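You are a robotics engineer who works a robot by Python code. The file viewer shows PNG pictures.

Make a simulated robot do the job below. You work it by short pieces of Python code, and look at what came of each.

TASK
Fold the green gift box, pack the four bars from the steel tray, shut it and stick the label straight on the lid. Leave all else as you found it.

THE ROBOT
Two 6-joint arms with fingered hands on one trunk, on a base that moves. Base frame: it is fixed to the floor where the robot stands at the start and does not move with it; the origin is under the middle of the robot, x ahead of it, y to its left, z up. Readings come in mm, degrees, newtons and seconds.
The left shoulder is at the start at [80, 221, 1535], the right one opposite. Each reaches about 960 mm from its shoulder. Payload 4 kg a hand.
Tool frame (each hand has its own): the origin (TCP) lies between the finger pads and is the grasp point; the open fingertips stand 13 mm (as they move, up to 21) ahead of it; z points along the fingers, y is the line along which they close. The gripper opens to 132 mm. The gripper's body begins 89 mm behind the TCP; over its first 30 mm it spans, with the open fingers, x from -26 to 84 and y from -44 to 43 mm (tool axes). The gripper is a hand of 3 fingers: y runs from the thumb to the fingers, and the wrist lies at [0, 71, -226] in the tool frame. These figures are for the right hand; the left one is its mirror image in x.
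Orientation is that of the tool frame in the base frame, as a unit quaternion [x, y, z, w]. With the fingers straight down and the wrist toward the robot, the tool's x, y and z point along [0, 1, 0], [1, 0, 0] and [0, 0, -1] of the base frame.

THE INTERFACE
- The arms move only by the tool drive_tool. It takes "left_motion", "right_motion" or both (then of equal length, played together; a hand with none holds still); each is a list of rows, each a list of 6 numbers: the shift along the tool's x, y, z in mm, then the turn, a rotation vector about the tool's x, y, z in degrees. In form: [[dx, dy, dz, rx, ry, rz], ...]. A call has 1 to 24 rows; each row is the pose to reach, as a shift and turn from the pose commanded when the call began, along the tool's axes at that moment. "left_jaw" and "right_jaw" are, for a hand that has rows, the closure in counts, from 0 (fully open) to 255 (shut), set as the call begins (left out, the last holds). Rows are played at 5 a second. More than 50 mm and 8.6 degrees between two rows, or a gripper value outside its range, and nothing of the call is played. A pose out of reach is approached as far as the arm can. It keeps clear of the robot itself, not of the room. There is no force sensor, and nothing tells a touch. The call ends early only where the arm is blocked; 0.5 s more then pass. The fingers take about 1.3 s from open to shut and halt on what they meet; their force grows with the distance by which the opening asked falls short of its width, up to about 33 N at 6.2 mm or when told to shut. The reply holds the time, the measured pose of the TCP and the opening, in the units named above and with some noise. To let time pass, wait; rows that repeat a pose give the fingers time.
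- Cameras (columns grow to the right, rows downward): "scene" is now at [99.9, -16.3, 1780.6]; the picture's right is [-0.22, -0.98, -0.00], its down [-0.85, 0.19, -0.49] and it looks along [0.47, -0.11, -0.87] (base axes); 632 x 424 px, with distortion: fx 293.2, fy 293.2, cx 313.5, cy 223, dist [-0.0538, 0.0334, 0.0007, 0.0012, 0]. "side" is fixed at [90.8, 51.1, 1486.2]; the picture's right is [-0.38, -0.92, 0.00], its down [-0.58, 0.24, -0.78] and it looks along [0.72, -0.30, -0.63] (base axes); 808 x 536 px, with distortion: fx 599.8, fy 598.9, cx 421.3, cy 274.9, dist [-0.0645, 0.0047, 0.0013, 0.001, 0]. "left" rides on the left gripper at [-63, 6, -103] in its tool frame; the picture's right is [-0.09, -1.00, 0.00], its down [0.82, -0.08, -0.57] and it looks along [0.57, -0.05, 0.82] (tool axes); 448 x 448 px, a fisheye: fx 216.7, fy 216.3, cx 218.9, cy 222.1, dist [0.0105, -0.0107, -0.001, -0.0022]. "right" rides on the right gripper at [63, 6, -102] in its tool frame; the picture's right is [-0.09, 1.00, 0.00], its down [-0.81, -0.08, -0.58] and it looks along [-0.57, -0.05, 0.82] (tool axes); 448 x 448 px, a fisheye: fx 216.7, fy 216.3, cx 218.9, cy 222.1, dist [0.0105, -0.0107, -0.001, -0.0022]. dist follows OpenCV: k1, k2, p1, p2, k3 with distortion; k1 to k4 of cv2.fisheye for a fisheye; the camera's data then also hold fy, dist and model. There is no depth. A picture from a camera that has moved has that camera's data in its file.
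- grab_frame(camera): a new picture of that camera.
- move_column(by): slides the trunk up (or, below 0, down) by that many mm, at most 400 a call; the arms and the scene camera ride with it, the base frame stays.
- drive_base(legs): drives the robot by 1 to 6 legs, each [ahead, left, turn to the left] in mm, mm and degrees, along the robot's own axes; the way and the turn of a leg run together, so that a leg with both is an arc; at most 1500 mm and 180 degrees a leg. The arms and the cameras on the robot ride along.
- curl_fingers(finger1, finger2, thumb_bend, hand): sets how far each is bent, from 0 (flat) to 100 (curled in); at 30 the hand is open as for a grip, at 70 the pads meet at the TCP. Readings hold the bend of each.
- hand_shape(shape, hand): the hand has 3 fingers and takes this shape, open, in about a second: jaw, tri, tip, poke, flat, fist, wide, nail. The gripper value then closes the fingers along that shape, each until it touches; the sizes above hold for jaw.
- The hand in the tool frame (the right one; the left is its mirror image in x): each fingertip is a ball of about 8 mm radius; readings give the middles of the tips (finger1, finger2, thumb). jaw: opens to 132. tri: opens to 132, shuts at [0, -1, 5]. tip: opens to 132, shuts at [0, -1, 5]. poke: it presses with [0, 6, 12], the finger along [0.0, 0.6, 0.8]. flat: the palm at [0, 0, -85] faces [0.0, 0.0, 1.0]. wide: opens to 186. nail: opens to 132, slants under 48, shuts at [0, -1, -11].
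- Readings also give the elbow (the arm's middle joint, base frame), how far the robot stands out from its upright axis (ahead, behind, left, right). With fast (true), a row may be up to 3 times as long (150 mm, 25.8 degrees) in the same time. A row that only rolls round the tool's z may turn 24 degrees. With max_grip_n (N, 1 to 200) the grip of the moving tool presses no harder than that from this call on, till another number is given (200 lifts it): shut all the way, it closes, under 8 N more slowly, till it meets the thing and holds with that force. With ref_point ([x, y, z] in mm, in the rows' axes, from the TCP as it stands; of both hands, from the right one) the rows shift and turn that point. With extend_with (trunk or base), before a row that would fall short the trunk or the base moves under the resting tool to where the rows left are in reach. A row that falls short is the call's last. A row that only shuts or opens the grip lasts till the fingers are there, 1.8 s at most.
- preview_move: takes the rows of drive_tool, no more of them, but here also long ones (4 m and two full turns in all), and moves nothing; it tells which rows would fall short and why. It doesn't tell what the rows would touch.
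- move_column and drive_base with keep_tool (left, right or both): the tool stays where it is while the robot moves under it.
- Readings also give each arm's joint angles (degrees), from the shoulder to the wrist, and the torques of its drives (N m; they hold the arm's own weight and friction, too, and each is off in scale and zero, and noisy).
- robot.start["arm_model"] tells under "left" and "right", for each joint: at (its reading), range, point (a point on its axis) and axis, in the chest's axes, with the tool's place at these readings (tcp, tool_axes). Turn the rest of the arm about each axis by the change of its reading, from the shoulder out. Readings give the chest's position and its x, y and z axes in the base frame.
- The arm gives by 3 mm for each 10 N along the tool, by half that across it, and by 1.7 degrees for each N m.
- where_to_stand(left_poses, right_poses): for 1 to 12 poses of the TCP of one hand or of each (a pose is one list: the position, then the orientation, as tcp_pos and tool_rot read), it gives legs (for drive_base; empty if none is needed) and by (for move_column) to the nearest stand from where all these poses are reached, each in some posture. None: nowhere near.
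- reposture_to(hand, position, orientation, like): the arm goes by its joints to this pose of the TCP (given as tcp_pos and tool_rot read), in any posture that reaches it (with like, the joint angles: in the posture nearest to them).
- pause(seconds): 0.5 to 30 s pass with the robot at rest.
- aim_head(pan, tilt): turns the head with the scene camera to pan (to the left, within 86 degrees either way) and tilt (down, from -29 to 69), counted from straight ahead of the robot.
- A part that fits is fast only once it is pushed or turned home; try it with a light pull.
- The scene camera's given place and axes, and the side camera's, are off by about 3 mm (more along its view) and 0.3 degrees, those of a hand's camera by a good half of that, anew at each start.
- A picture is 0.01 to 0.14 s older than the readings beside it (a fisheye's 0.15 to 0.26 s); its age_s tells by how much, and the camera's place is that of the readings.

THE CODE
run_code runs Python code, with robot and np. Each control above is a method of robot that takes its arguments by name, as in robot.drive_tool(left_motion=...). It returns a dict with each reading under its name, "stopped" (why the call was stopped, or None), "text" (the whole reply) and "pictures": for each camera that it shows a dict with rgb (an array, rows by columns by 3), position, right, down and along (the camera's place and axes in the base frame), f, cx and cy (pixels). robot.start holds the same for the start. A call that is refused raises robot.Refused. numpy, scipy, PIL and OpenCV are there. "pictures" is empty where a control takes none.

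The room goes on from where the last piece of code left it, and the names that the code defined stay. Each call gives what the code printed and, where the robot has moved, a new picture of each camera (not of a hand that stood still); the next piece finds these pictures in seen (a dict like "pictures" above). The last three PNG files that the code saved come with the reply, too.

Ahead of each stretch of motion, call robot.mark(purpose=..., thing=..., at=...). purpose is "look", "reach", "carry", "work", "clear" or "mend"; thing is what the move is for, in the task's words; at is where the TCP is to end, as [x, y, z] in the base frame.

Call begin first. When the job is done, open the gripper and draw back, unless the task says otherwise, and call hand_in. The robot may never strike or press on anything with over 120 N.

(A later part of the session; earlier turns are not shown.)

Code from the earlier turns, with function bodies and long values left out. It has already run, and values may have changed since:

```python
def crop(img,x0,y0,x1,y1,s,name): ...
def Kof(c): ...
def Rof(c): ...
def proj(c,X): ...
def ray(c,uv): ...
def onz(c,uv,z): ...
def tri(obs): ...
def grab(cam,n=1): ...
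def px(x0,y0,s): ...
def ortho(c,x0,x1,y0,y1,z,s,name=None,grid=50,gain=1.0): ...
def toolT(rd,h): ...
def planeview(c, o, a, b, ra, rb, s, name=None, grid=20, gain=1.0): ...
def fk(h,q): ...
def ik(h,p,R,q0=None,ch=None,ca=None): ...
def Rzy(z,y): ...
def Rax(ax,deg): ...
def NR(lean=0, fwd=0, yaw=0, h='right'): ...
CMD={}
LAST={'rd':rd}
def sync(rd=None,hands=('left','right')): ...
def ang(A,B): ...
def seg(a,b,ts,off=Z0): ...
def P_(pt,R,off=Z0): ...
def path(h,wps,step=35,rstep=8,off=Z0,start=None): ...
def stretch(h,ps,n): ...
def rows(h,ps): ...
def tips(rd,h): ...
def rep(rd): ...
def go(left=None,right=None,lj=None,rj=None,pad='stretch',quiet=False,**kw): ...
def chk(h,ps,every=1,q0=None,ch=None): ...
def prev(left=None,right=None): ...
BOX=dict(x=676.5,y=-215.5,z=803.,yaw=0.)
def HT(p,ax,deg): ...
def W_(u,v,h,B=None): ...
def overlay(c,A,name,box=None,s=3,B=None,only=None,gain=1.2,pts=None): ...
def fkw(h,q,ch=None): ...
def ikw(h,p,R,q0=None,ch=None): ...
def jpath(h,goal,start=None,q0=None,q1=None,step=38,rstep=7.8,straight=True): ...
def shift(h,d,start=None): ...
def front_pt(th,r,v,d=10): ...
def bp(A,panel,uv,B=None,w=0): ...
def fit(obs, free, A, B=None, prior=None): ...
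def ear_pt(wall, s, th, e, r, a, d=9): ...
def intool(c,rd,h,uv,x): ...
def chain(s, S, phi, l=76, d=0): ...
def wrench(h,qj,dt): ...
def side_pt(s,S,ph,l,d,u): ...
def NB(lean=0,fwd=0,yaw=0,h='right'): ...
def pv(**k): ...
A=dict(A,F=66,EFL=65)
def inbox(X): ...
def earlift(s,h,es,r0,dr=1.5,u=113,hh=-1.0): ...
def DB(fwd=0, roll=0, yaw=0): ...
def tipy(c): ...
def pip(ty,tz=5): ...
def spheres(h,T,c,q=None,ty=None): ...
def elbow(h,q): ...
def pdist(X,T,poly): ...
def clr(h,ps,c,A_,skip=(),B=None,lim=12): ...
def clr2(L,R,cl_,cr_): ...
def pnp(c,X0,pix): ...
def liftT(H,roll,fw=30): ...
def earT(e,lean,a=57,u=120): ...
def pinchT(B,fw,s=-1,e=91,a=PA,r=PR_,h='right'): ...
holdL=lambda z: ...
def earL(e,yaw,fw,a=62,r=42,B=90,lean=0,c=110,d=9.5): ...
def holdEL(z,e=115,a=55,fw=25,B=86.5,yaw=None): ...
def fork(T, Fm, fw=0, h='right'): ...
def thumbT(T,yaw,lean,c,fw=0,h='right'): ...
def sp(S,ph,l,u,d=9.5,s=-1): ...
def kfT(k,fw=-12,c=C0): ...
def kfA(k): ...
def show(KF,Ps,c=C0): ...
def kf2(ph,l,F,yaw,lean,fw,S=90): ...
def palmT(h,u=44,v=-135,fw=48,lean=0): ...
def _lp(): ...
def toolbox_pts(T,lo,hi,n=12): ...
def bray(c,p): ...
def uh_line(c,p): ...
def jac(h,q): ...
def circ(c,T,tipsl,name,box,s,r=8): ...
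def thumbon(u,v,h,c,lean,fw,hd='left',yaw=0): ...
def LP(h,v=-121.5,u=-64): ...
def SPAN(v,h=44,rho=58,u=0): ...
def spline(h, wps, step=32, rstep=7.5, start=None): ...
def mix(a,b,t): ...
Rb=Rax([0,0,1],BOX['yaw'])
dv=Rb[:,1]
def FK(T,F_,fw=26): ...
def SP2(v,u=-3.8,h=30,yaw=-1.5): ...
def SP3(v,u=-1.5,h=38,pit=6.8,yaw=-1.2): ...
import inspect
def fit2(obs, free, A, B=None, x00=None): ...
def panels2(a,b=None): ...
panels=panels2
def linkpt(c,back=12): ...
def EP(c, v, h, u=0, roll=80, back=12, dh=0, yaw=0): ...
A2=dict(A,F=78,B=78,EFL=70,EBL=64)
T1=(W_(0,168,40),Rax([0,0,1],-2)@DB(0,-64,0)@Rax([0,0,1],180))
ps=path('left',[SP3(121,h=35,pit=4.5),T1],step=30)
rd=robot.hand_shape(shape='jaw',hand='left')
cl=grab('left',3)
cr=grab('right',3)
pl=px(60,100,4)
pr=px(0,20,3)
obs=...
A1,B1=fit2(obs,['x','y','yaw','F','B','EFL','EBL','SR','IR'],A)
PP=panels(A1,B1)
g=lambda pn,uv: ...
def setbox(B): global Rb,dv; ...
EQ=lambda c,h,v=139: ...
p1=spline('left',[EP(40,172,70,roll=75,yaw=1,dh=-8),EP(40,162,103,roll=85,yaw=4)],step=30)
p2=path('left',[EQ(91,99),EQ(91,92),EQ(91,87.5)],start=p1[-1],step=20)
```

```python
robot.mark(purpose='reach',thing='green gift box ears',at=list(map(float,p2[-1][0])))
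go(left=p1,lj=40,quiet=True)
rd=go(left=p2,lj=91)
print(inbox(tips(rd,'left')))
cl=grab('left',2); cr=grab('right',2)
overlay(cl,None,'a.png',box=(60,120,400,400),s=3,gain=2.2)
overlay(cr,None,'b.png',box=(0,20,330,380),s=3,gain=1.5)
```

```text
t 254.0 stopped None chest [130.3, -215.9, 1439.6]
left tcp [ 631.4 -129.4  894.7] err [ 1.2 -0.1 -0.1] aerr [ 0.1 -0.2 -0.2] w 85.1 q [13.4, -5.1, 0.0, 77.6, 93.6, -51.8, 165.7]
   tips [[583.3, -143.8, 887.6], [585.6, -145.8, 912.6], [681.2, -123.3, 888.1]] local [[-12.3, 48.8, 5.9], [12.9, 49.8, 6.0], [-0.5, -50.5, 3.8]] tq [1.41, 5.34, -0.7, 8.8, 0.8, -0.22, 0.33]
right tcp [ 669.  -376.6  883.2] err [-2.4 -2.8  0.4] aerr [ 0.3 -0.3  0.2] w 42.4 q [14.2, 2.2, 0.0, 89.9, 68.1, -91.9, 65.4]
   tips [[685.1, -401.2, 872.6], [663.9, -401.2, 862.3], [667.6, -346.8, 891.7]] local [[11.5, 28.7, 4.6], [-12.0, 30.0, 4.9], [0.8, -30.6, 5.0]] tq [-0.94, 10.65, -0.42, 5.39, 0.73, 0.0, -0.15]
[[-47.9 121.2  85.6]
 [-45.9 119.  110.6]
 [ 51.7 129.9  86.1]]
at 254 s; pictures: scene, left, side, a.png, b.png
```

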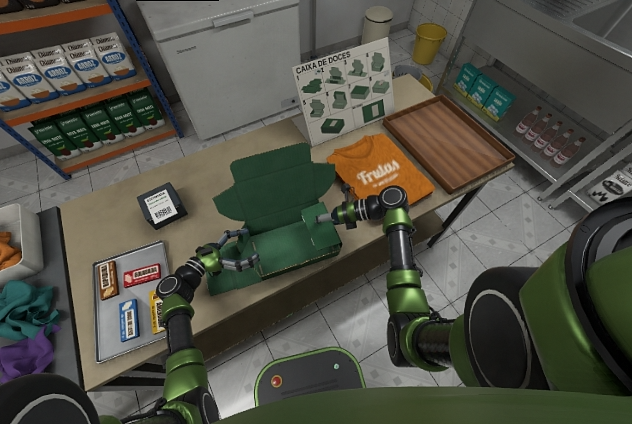

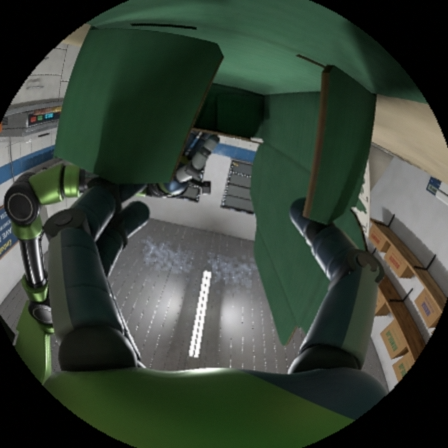

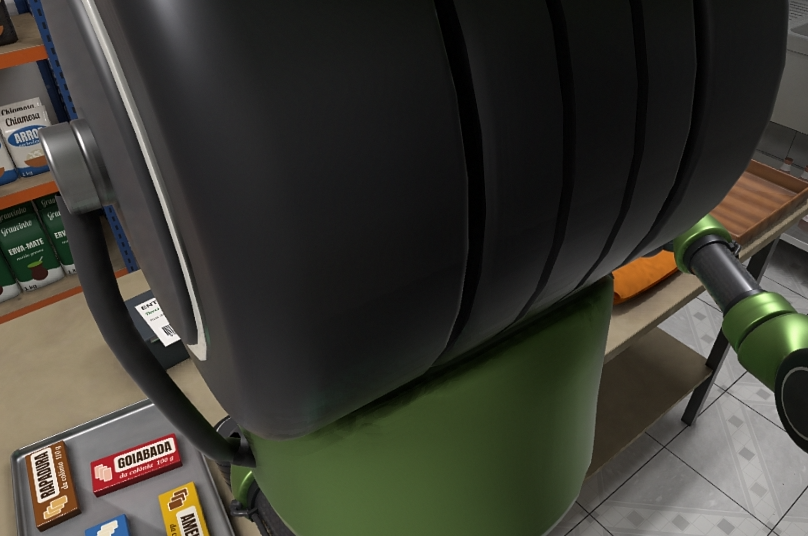

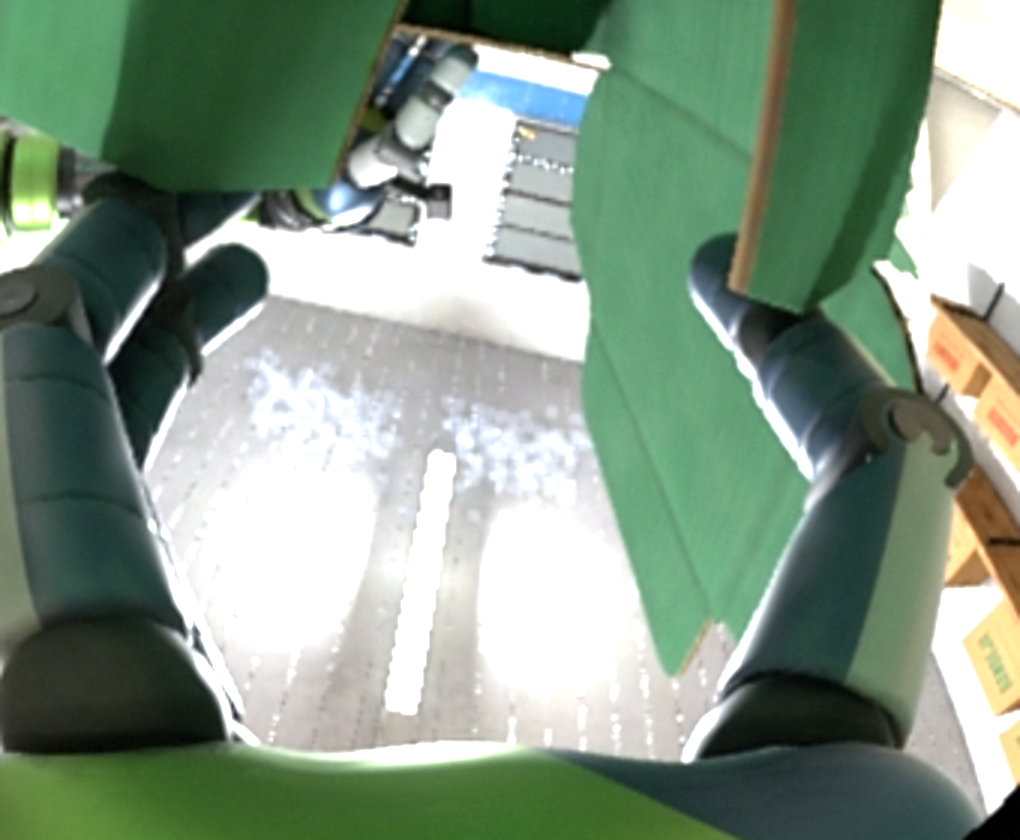

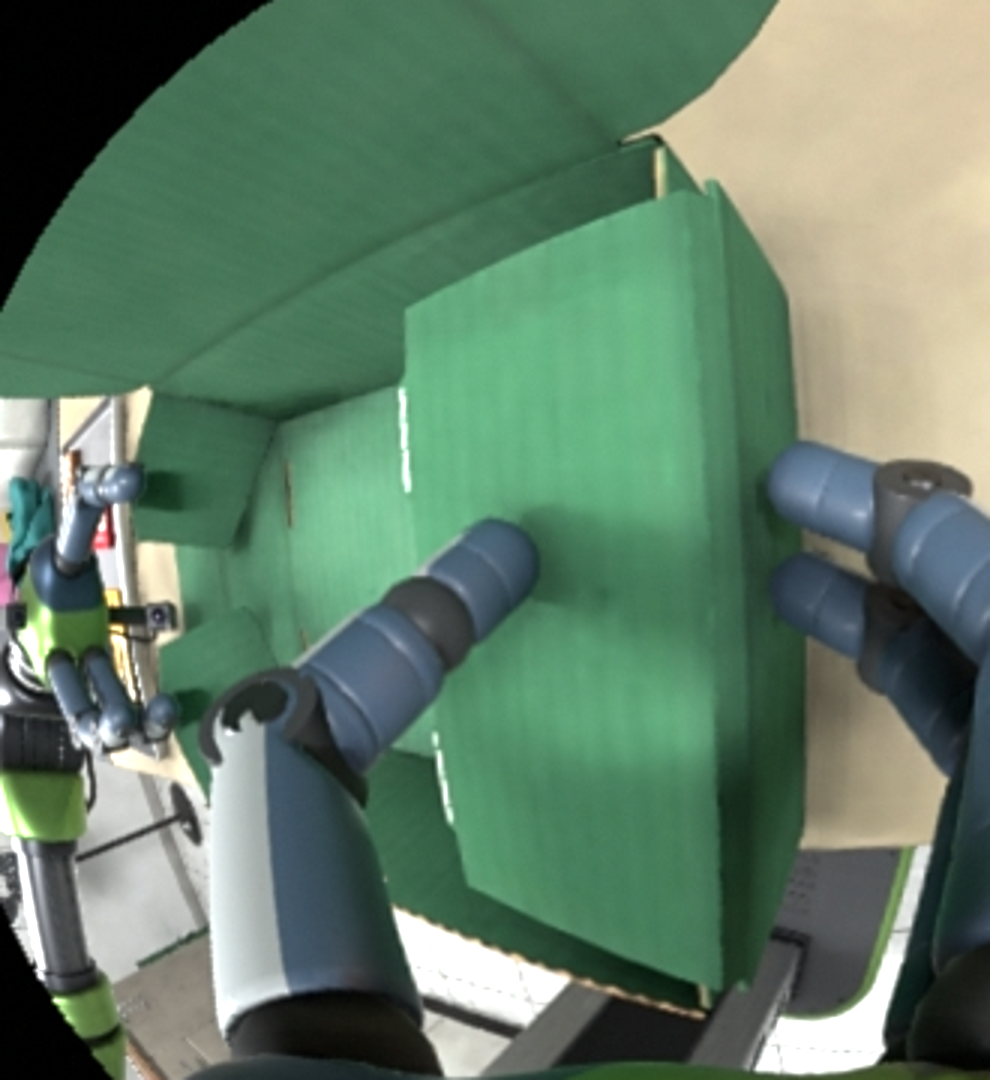

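```python
robot.mark(purpose='work',thing='green gift box walls',at=list(map(float,EQ(125,81,135)[0])))
rd=go(left=[EQ(91,84,137.5)],quiet=True); print(toolT(rd,'left')[0]-CMD['left'][0])
rd=go(left=[EQ(125,82,136),EQ(125,81,135)],lj=125)
print(inbox(tips(rd,'left')))
cl=grab('left',2); cr=grab('right',2)
overlay(cl,None,'a.png',box=(40,10,400,300),s=3,gain=2.2)
overlay(cr,None,'b.png',box=(0,20,330,380),s=3,gain=1.5)
```

```text
[1.1 1.7 2.1]
t 255.8 stopped None chest [129.8, -213.5, 1440.4]
left tcp [ 632.9 -131.6  892.4] err [2.2 1.1 4.1] aerr [ 0.5 -0.7  0. ] w 59.9 q [12.9, -5.0, 0.0, 76.8, 93.7, -50.9, 165.6]
   tips [[592.5, -144.2, 885.6], [597.7, -145.3, 908.4], [669.8, -127.8, 887.1]] local [[-11.4, 41.0, 5.3], [11.9, 38.9, 5.3], [-0.4, -37.3, 3.7]] tq [0.25, 3.76, -0.57, 4.76, -0.52, -0.07, -0.13]
right tcp [ 669.  -376.7  882.9] err [-2.4 -2.9  0.1] aerr [ 0.  -0.3  0.2] w 42.8 q [14.1, 2.3, 0.0, 89.7, 68.1, -91.9, 65.3]
   tips [[685.1, -401.3, 872.4], [664.0, -401.4, 862.1], [666.9, -346.4, 891.3]] local [[11.5, 28.7, 4.6], [-12.0, 30.0, 4.9], [0.2, -31.1, 4.9]] tq [-1.03, 10.57, -0.53, 6.07, 0.92, -0.1, -0.13]
[[-38.9 119.8  83.6]
 [-33.8 118.  106.4]
 [ 39.8 126.9  85.1]]
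at 257 s; pictures: scene, left, side, a.png, b.png
```

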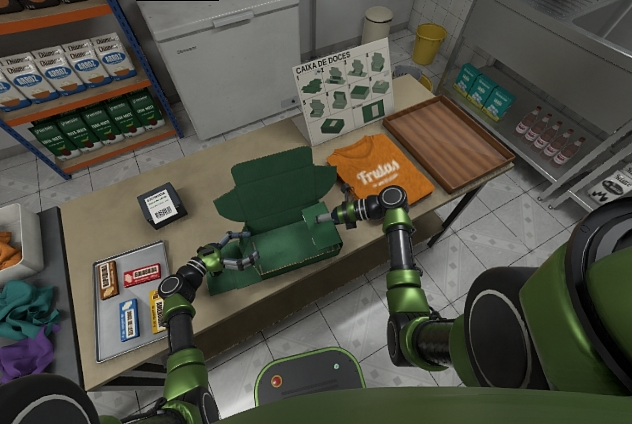

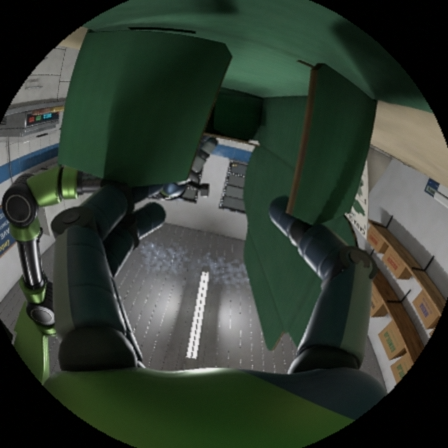

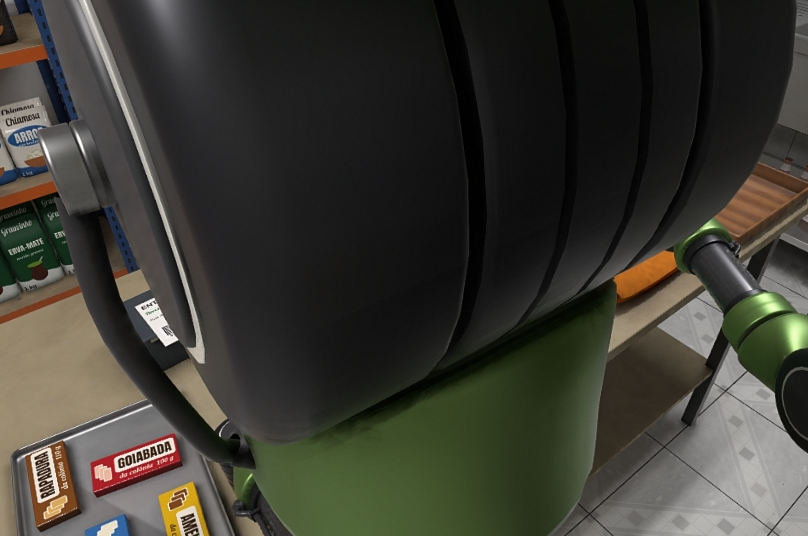

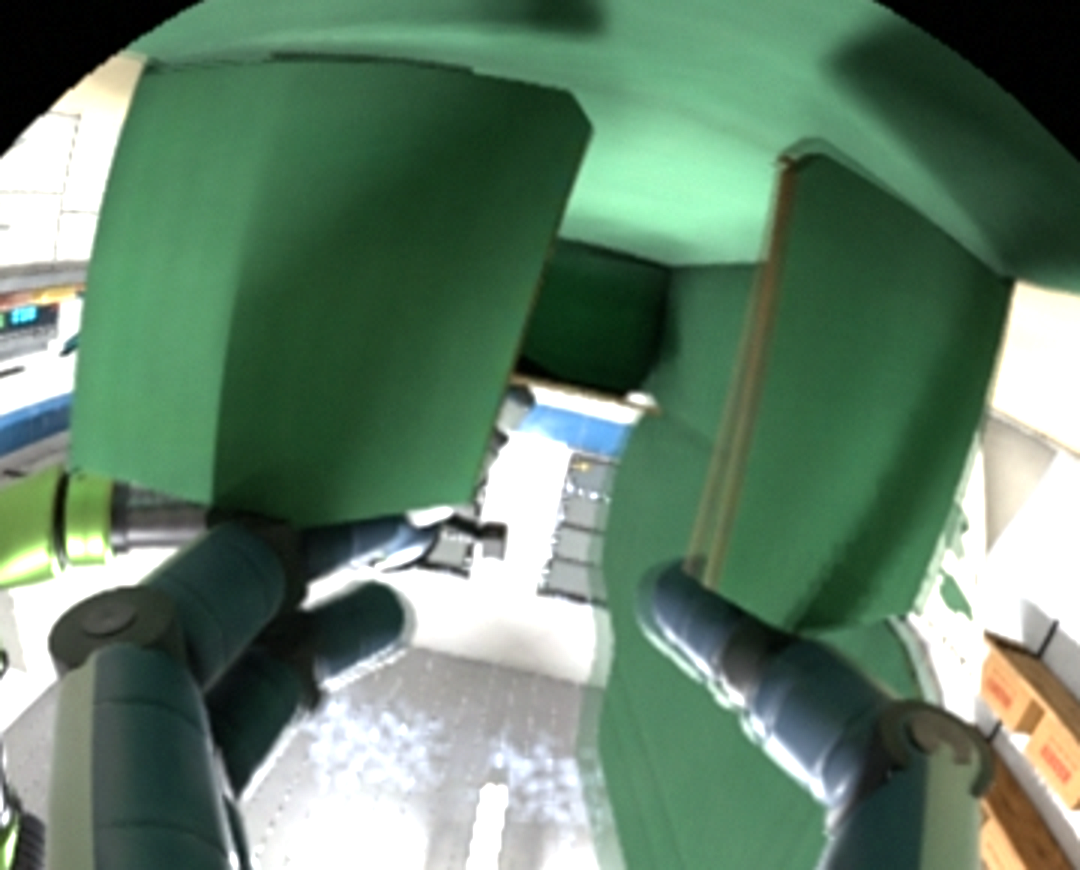

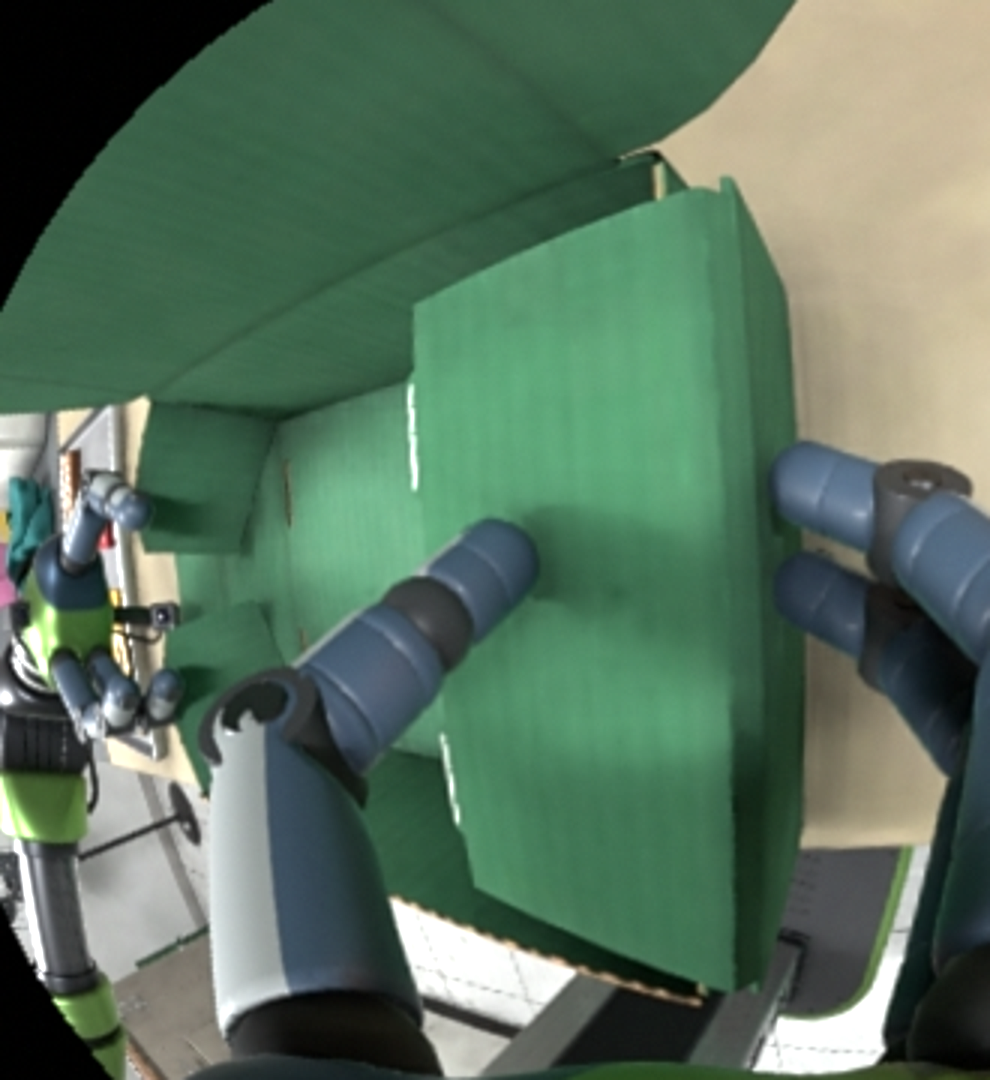

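```python
T=shift('left',[0,0,-1])
rd=go(left=[T,T],lj=160)
print(inbox(tips(rd,'left')))
cl=grab('left',1); cr=grab('right',2)
overlay(cl,None,'a.png',box=(40,10,400,300),s=3,gain=2.2)
overlay(cr,None,'b.png',box=(0,20,330,380),s=3,gain=1.5)
```

```text
t 258.3 stopped None chest [129.9, -213.8, 1440.7]
left tcp [ 632.6 -130.6  890.4] err [1.9 2.1 3.1] aerr [ 0.2 -0.4  0.1] w 33.5 q [12.9, -5.0, 0.0, 76.8, 93.6, -50.9, 165.8]
   tips [[610.6, -138.8, 880.9], [613.9, -139.8, 905.1], [650.4, -127.7, 888.0]] local [[-12.0, 21.8, 4.7], [12.4, 21.9, 4.1], [0.0, -18.2, 0.8]] tq [0.73, 3.25, -0.63, 3.89, -1.04, 0.45, -0.3]
right tcp [ 670.5 -376.1  883.5] err [-0.9 -2.3  0.7] aerr [ 0.2 -0.3  0.1] w 41.9 q [14.1, 2.2, 0.0, 89.8, 68.0, -91.9, 65.3]
   tips [[686.6, -400.7, 873.0], [664.7, -399.9, 862.9], [668.4, -345.8, 892.0]] local [[11.5, 28.7, 4.6], [-12.6, 29.0, 4.7], [0.2, -31.1, 4.9]] tq [-1.44, 10.76, -0.55, 5.69, 1.06, -0.08, -0.16]
[[-20.3 122.9  78.9]
 [-17.1 121.6 103.1]
 [ 20.6 129.2  86. ]]
at 259 s; pictures: scene, left, side, a.png, b.png
```

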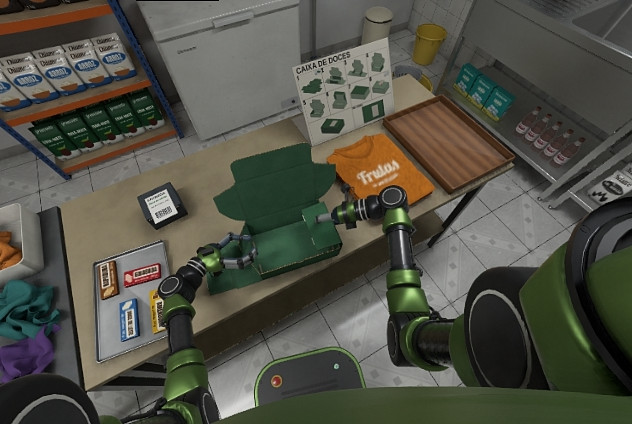

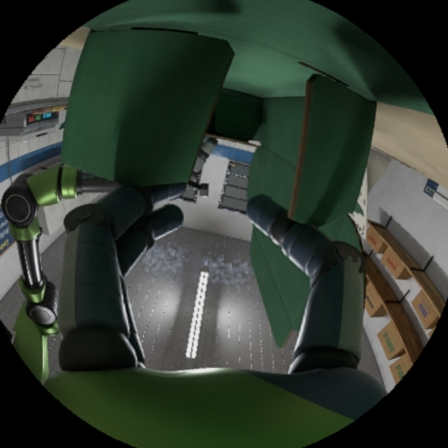

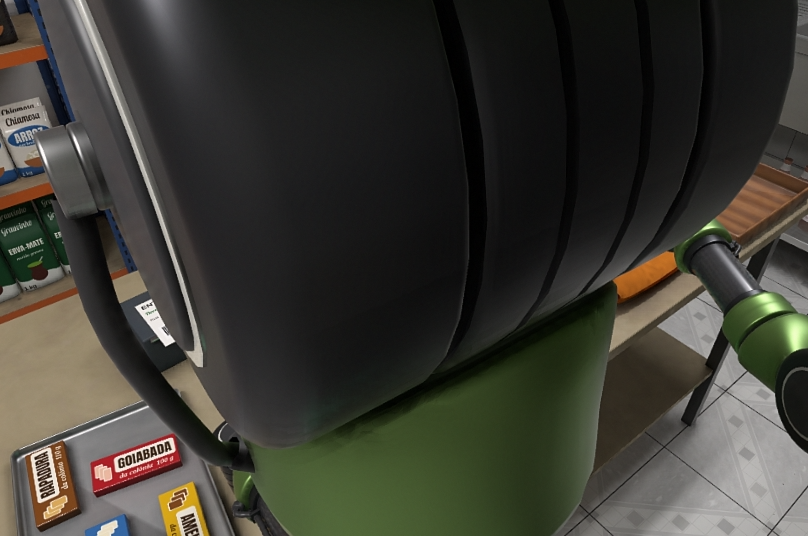

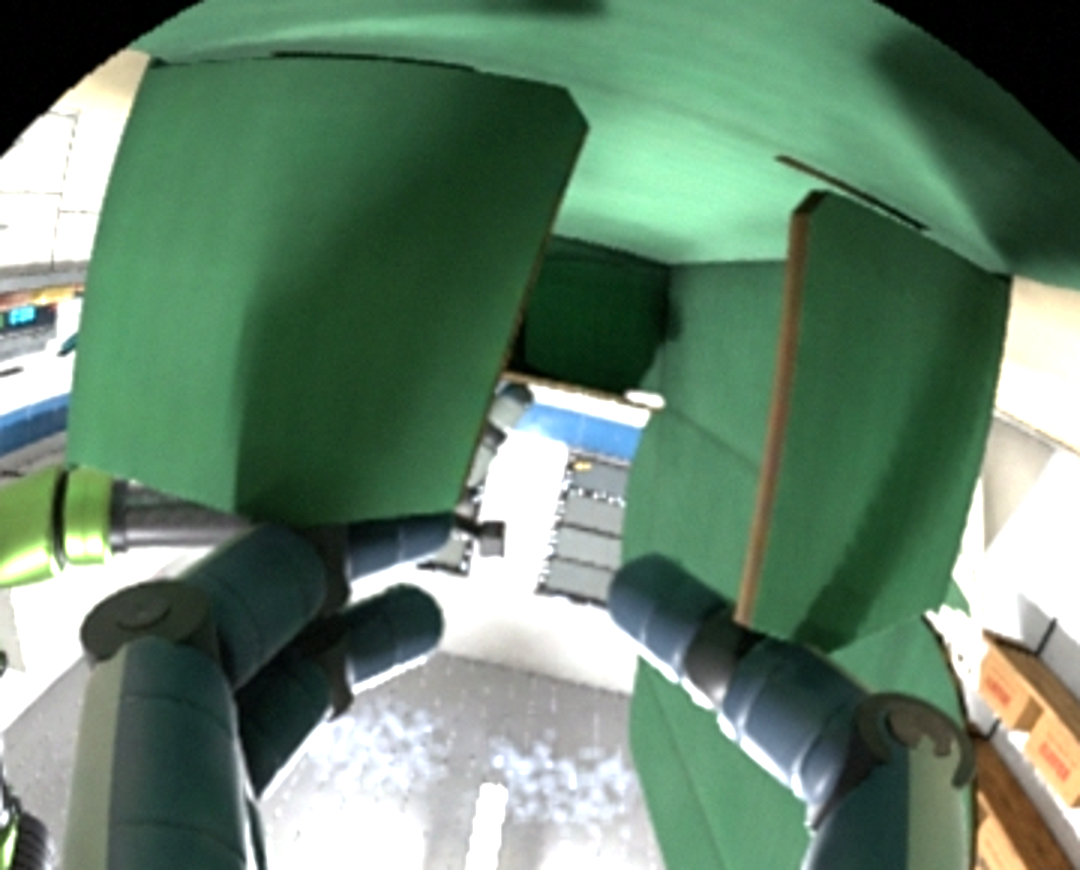

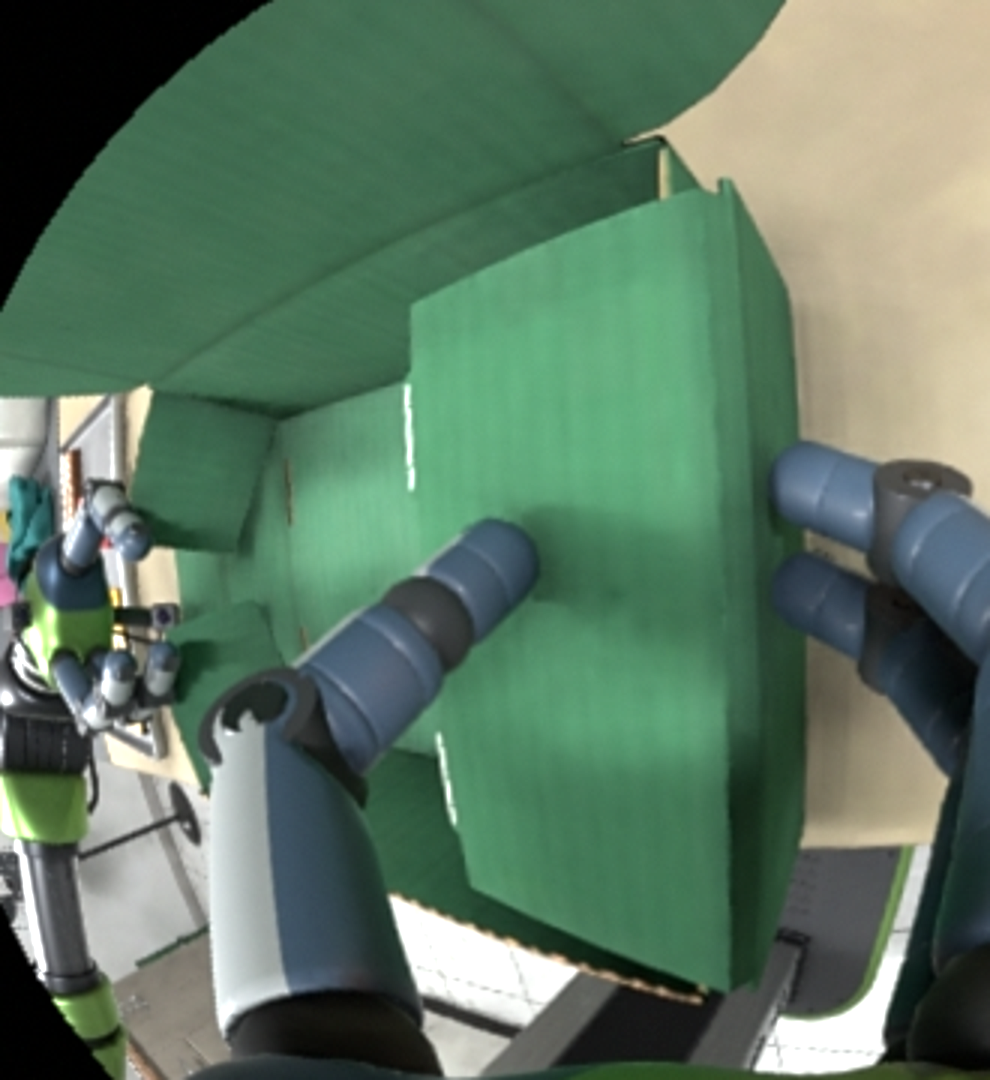

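```python
robot.mark(purpose='mend',thing='green gift box walls',at=list(map(float,EQ(88,78,143)[0])))
rd=go(left=[EQ(88,92,140),EQ(88,93,146),EQ(88,86,146),EQ(88,78,144)],lj=88)
print(inbox(tips(rd,'left')))
cl=grab('left',1); cr=grab('right',2)
overlay(cl,None,'a.png',box=(40,10,400,300),s=3,gain=2.2)
overlay(cr,None,'b.png',box=(0,20,330,380),s=3,gain=1.5)
```

```text
t 260.2 stopped None chest [128.6, -215.3, 1440.1]
left tcp [ 631.3 -120.9  889.9] err [1.7 3.4 4.6] aerr [ 0.2 -0.7  0.1] w 83.6 q [14.7, -4.5, 0.0, 75.9, 94.5, -52.7, 163.7]
   tips [[581.3, -135.3, 882.2], [583.5, -136.0, 906.8], [680.0, -115.0, 884.7]] local [[-12.6, 50.8, 5.2], [12.1, 51.3, 4.2], [0.2, -49.2, 4.0]] tq [-0.33, 0.3, -0.66, 0.27, -2.58, 0.56, -0.94]
right tcp [ 670.5 -376.1  883.4] err [-0.9 -2.3  0.6] aerr [ 0.  -0.3  0.2] w 41.6 q [14.1, 2.3, 0.0, 89.6, 68.0, -91.9, 65.3]
   tips [[686.6, -400.7, 872.9], [666.1, -400.5, 861.6], [668.4, -345.8, 891.8]] local [[11.5, 28.7, 4.6], [-11.9, 30.2, 6.1], [0.2, -31.1, 4.9]] tq [-1.51, 10.65, -0.45, 5.86, 0.93, -0.16, -0.1]
[[-48.9 129.9  80.2]
 [-46.8 128.9 104.8]
 [ 51.5 138.3  82.7]]
at 260 s; pictures: scene, left, side, a.png, b.png
```

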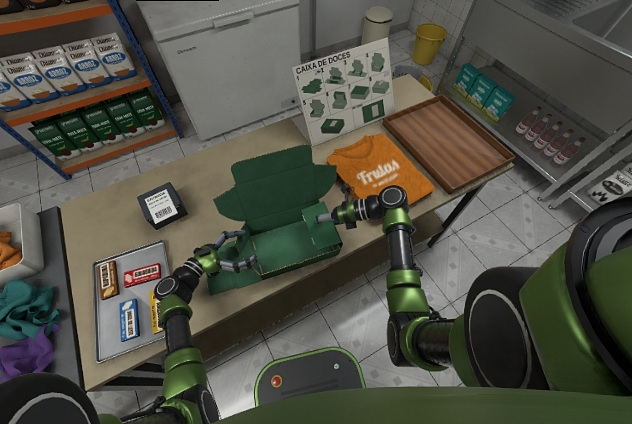

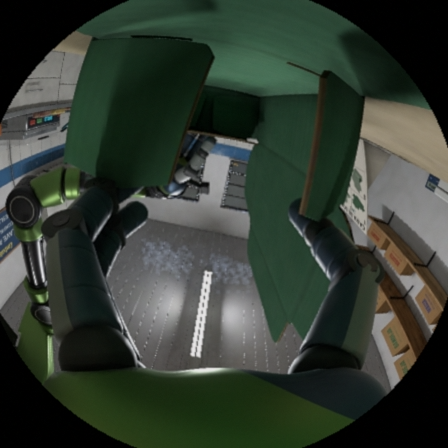

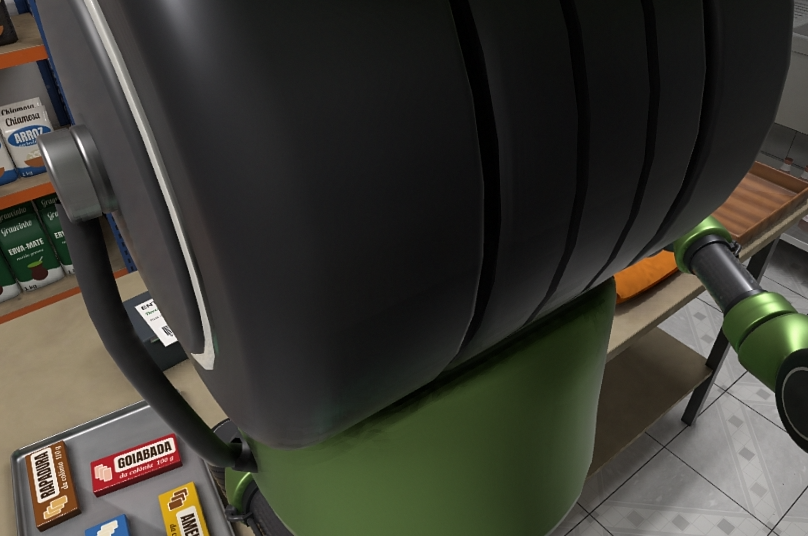

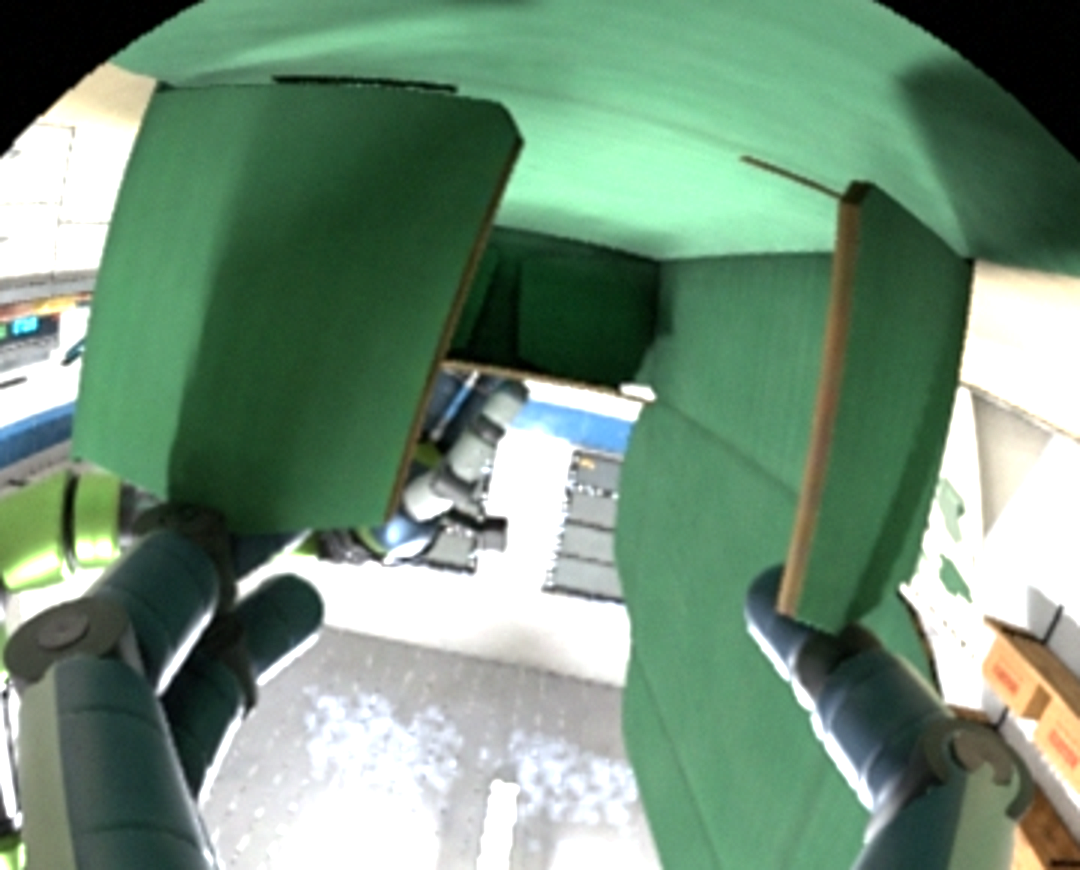

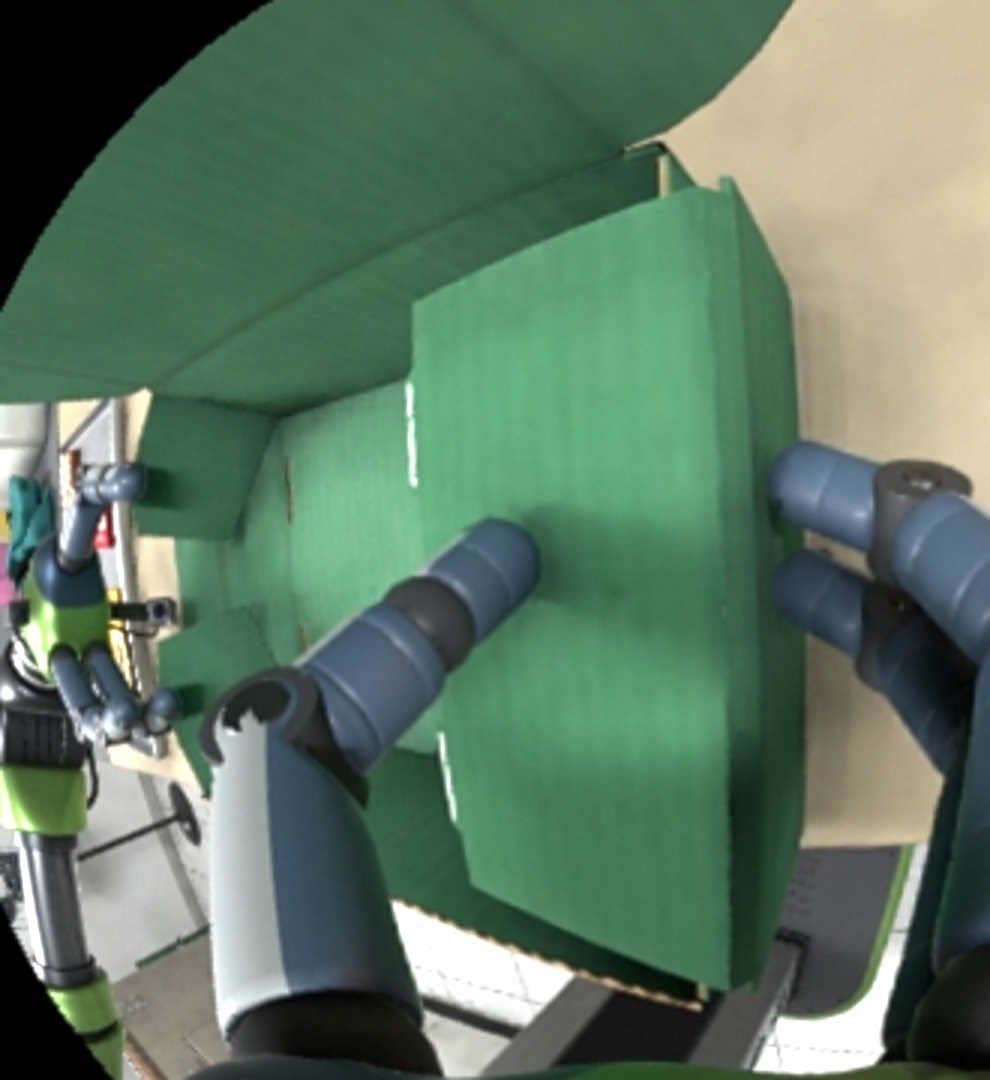

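```python
pl=px(40,10,3); pr=px(0,20,3)
obs=[(cl,'base',(-82,126),pl(160,82)),(cl,'base',(82,126),pl(972,260)),
(cl,'base',(-61,121.5),pl(272,78)),(cl,'base',(-27,121.5),pl(457,88)),(cl,'base',(27,121.5),pl(742,158)),
(cl,'F',(-160,126),pl(73,455)),(cl,'B',(160,126),pl(905,585)),
(cl,'EFL',(-143,202),pl(385,522)),(cl,'EBL',(143,202),pl(785,612)),(cl,'EFL',(-155,176),pl(232,535)),(cl,'EBL',(155,176),pl(835,635)),
(cr,'B',(160,-125),pr(660,143)),(cr,'B',(160,125),pr(150,390)),(cr,'base',(81,125),pr(280,418)),(cr,'F',(-160,-125),pr(703,1008)),(cr,'F',((-160,-125),(-160,125)),pr(400,902)),
(cr,'SR',(82.5,-127.5),pr(792,290)),(cr,'SR',(-82.5,-127.5),pr(805,835)),(cr,'SR',(82.5,-207.5),pr(728,178)),(cr,'IR',(76.5,-290.5),pr(415,303)),(cr,'IR',(-76.5,-290.5),pr(472,883))]
A1,B1=fit2(obs,['x','y','yaw','z','rol','F','B','EFL','EBL','SR','IR'],A)
PP=panels(A1,B1)
print(inbox(np.array([g('EFL',(-155,176)),g('EBL',(155,176))])))
overlay(cl,A1,'a.png',box=(40,10,400,300),s=3,gain=2.2,B=B1)
```

```text
{'x': 644.5, 'y': -259.7, 'yaw': 6.5, 'z': 803.6, 'rol': -1.0, 'F': 80.4, 'B': 80.4, 'EFL': 63.1, 'EBL': 51.8, 'SR': 82.7, 'IR': 55.3} rms 0.98 max 4.5
[[-48.7 148.6  79.6]
 [ 53.7 156.5  78.5]]
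at 260 s; pictures: a.png
```

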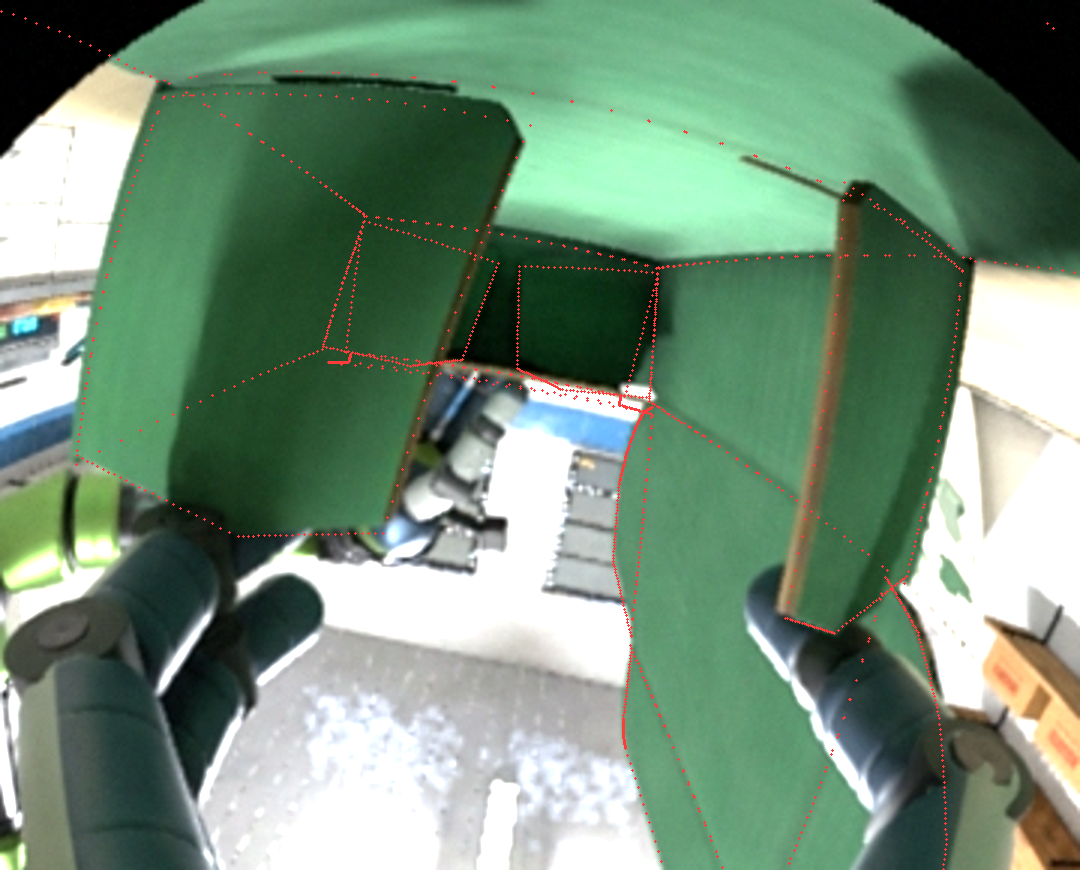

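```python
robot.mark(purpose='work',thing='green gift box walls',at=list(map(float,EQ(118,73,138)[0])))
rd=go(left=[EQ(100,75,143)],quiet=True)
rd=go(left=[EQ(118,73,139),EQ(125,72.5,137)],lj=118)
print(inbox(tips(rd,'left')))
cl=grab('left',1); cr=grab('right',2)
overlay(cl,None,'a.png',box=(40,10,400,300),s=3,gain=2.2)
overlay(cr,None,'b.png',box=(0,20,330,380),s=3,gain=1.5)
```

```text
t 262.5 stopped None chest [129.2, -214.8, 1439.5]
left tcp [ 633.8 -129.4  884.9] err [3.4 1.3 5.1] aerr [-0.1 -0.1 -0.3] w 47.7 q [13.4, -4.0, 0.0, 74.7, 94.1, -51.6, 164.9]
   tips [[601.9, -138.6, 876.8], [605.4, -141.8, 900.6], [661.1, -125.8, 880.9]] local [[-12.1, 31.7, 3.9], [12.1, 32.1, 5.6], [-0.2, -27.8, 1.8]] tq [0.68, 1.07, -0.73, 0.69, -2.42, 0.65, -1.2]
right tcp [ 670.6 -376.6  883.4] err [-0.8 -2.8  0.6] aerr [ 0.  -0.3  0.2] w 41.7 q [14.1, 2.2, 0.0, 89.8, 68.1, -91.9, 65.3]
   tips [[686.7, -401.2, 872.9], [665.2, -401.6, 862.2], [668.5, -346.3, 891.8]] local [[11.5, 28.7, 4.6], [-12.5, 30.4, 4.9], [0.2, -31.1, 4.9]] tq [-0.9, 10.27, -0.4, 5.82, 1.05, -0.04, -0.19]
[[-28.9 124.1  74.8]
 [-25.8 120.6  98.6]
 [ 31.5 129.9  78.9]]
at 263 s; pictures: scene, left, side, a.png, b.png
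```

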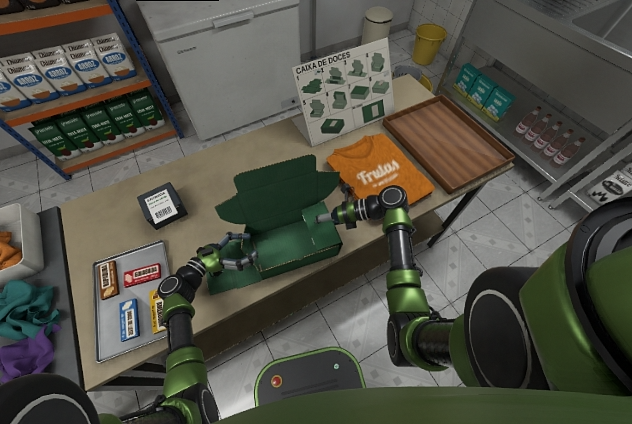

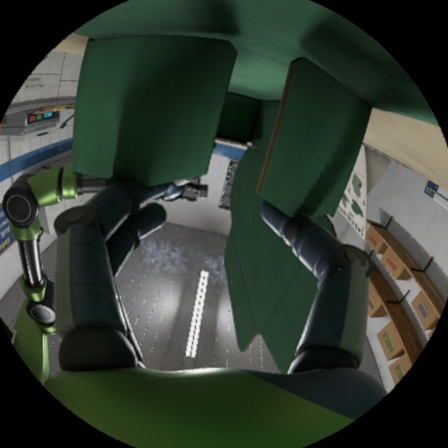

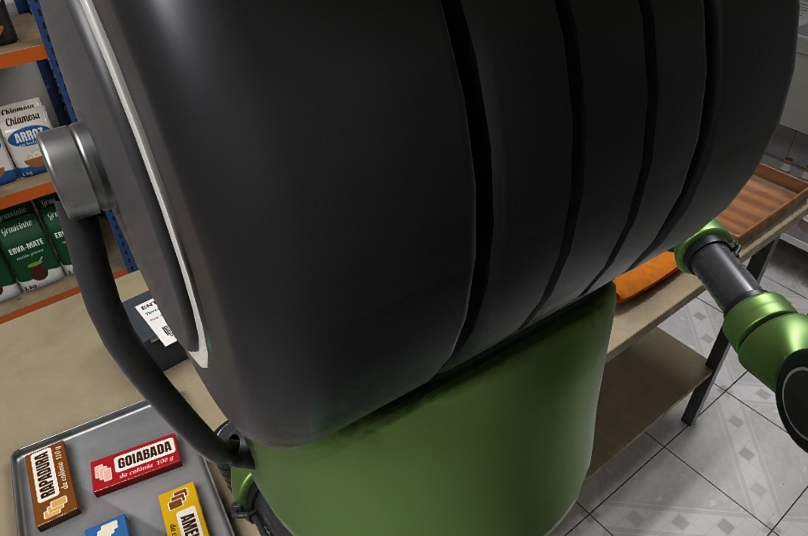

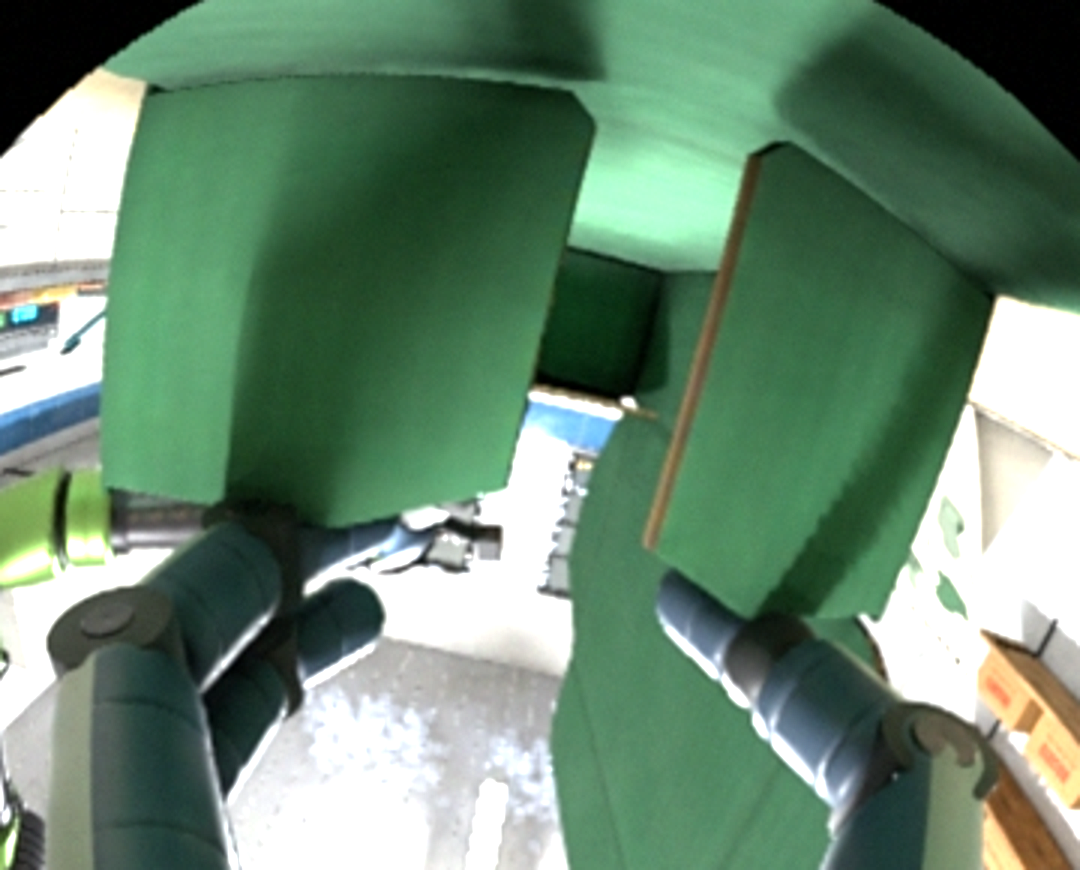

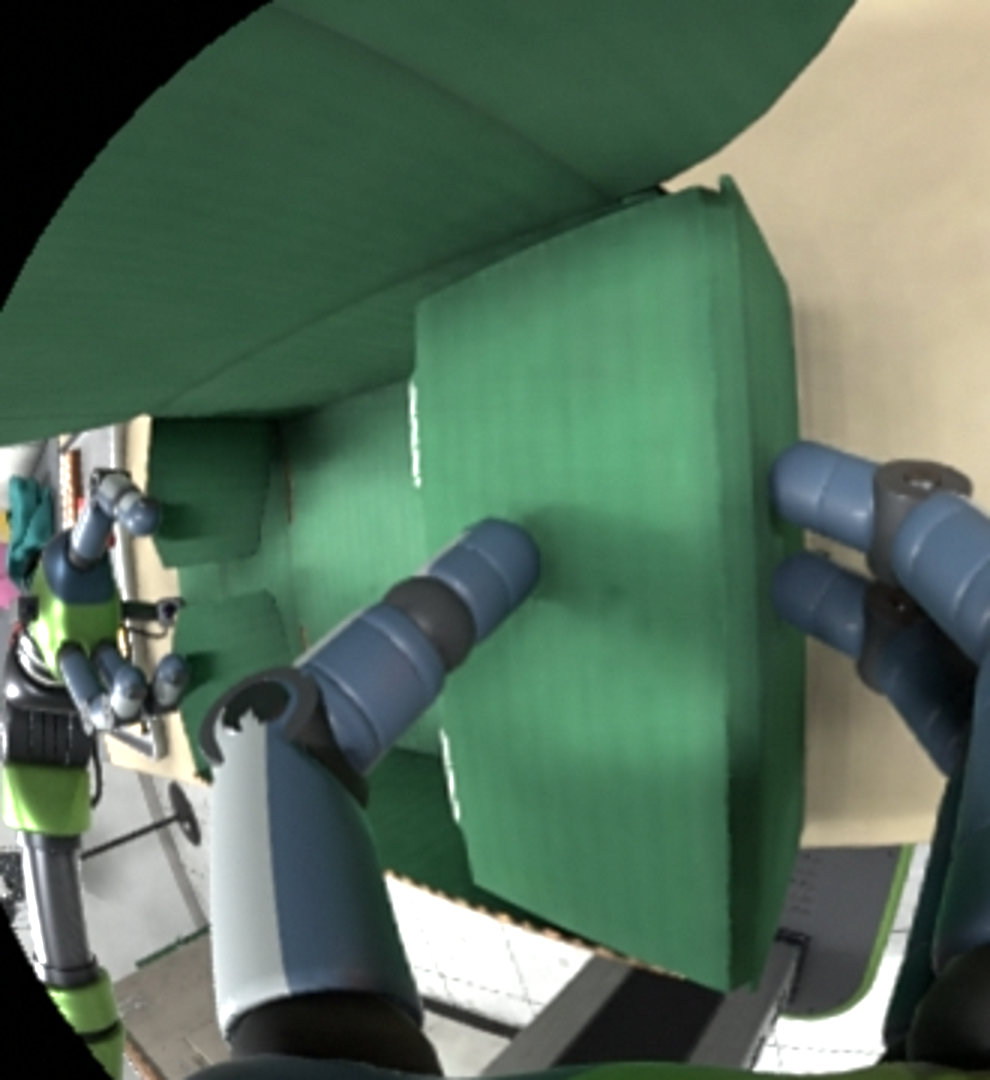

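```python
cl=grab('left',2); cr=grab('right',3)
pr=px(0,20,3)
obs=[(cr,'B',(160,-125),pr(660,187)),(cr,'B',(160,125),pr(150,416)),(cr,'F',((-160,-125),(-160,125)),pr(400,877)),(cr,'F',((-160,-125),(-160,125)),pr(680,975)),
(cr,'base',(61,121.5),pr(289,462)),(cr,'base',(27,121.5),pr(291,521)),
(cr,'SR',(82.5,-127.5),pr(792,290)),(cr,'SR',(-82.5,-127.5),pr(805,835)),(cr,'SR',(82.5,-207.5),pr(728,176)),(cr,'SR',(-82.5,-207.5),pr(755,990)),(cr,'IR',(76.5,-290.5),pr(416,305)),(cr,'IR',(-76.5,-290.5),pr(474,883))]
A1,B1=fit2(obs,['x','y','yaw','F','B','SR','IR'],dict(A,F=90,B=90))
overlay(cr,A1,'b.png',box=(0,20,330,380),s=3,gain=1.5,B=B1)
overlay(cl,None,'a.png',box=(40,10,400,300),s=3,gain=2.2)
print(inbox(tips(rd,'right')), inbox(CMD['right'][0]))
```

```text
{'x': 643.6, 'y': -258.6, 'yaw': 6.7, 'F': 87.0, 'B': 87.5, 'SR': 83.1, 'IR': 53.7} rms 1.49 max 3.9
[[  24.3 -146.7   70.9]
 [   2.8 -144.5   60.2]
 [  12.7  -90.    89.8]] [[  12.3 -117.7   80.8]]
at 263 s; pictures: b.png, a.png
```

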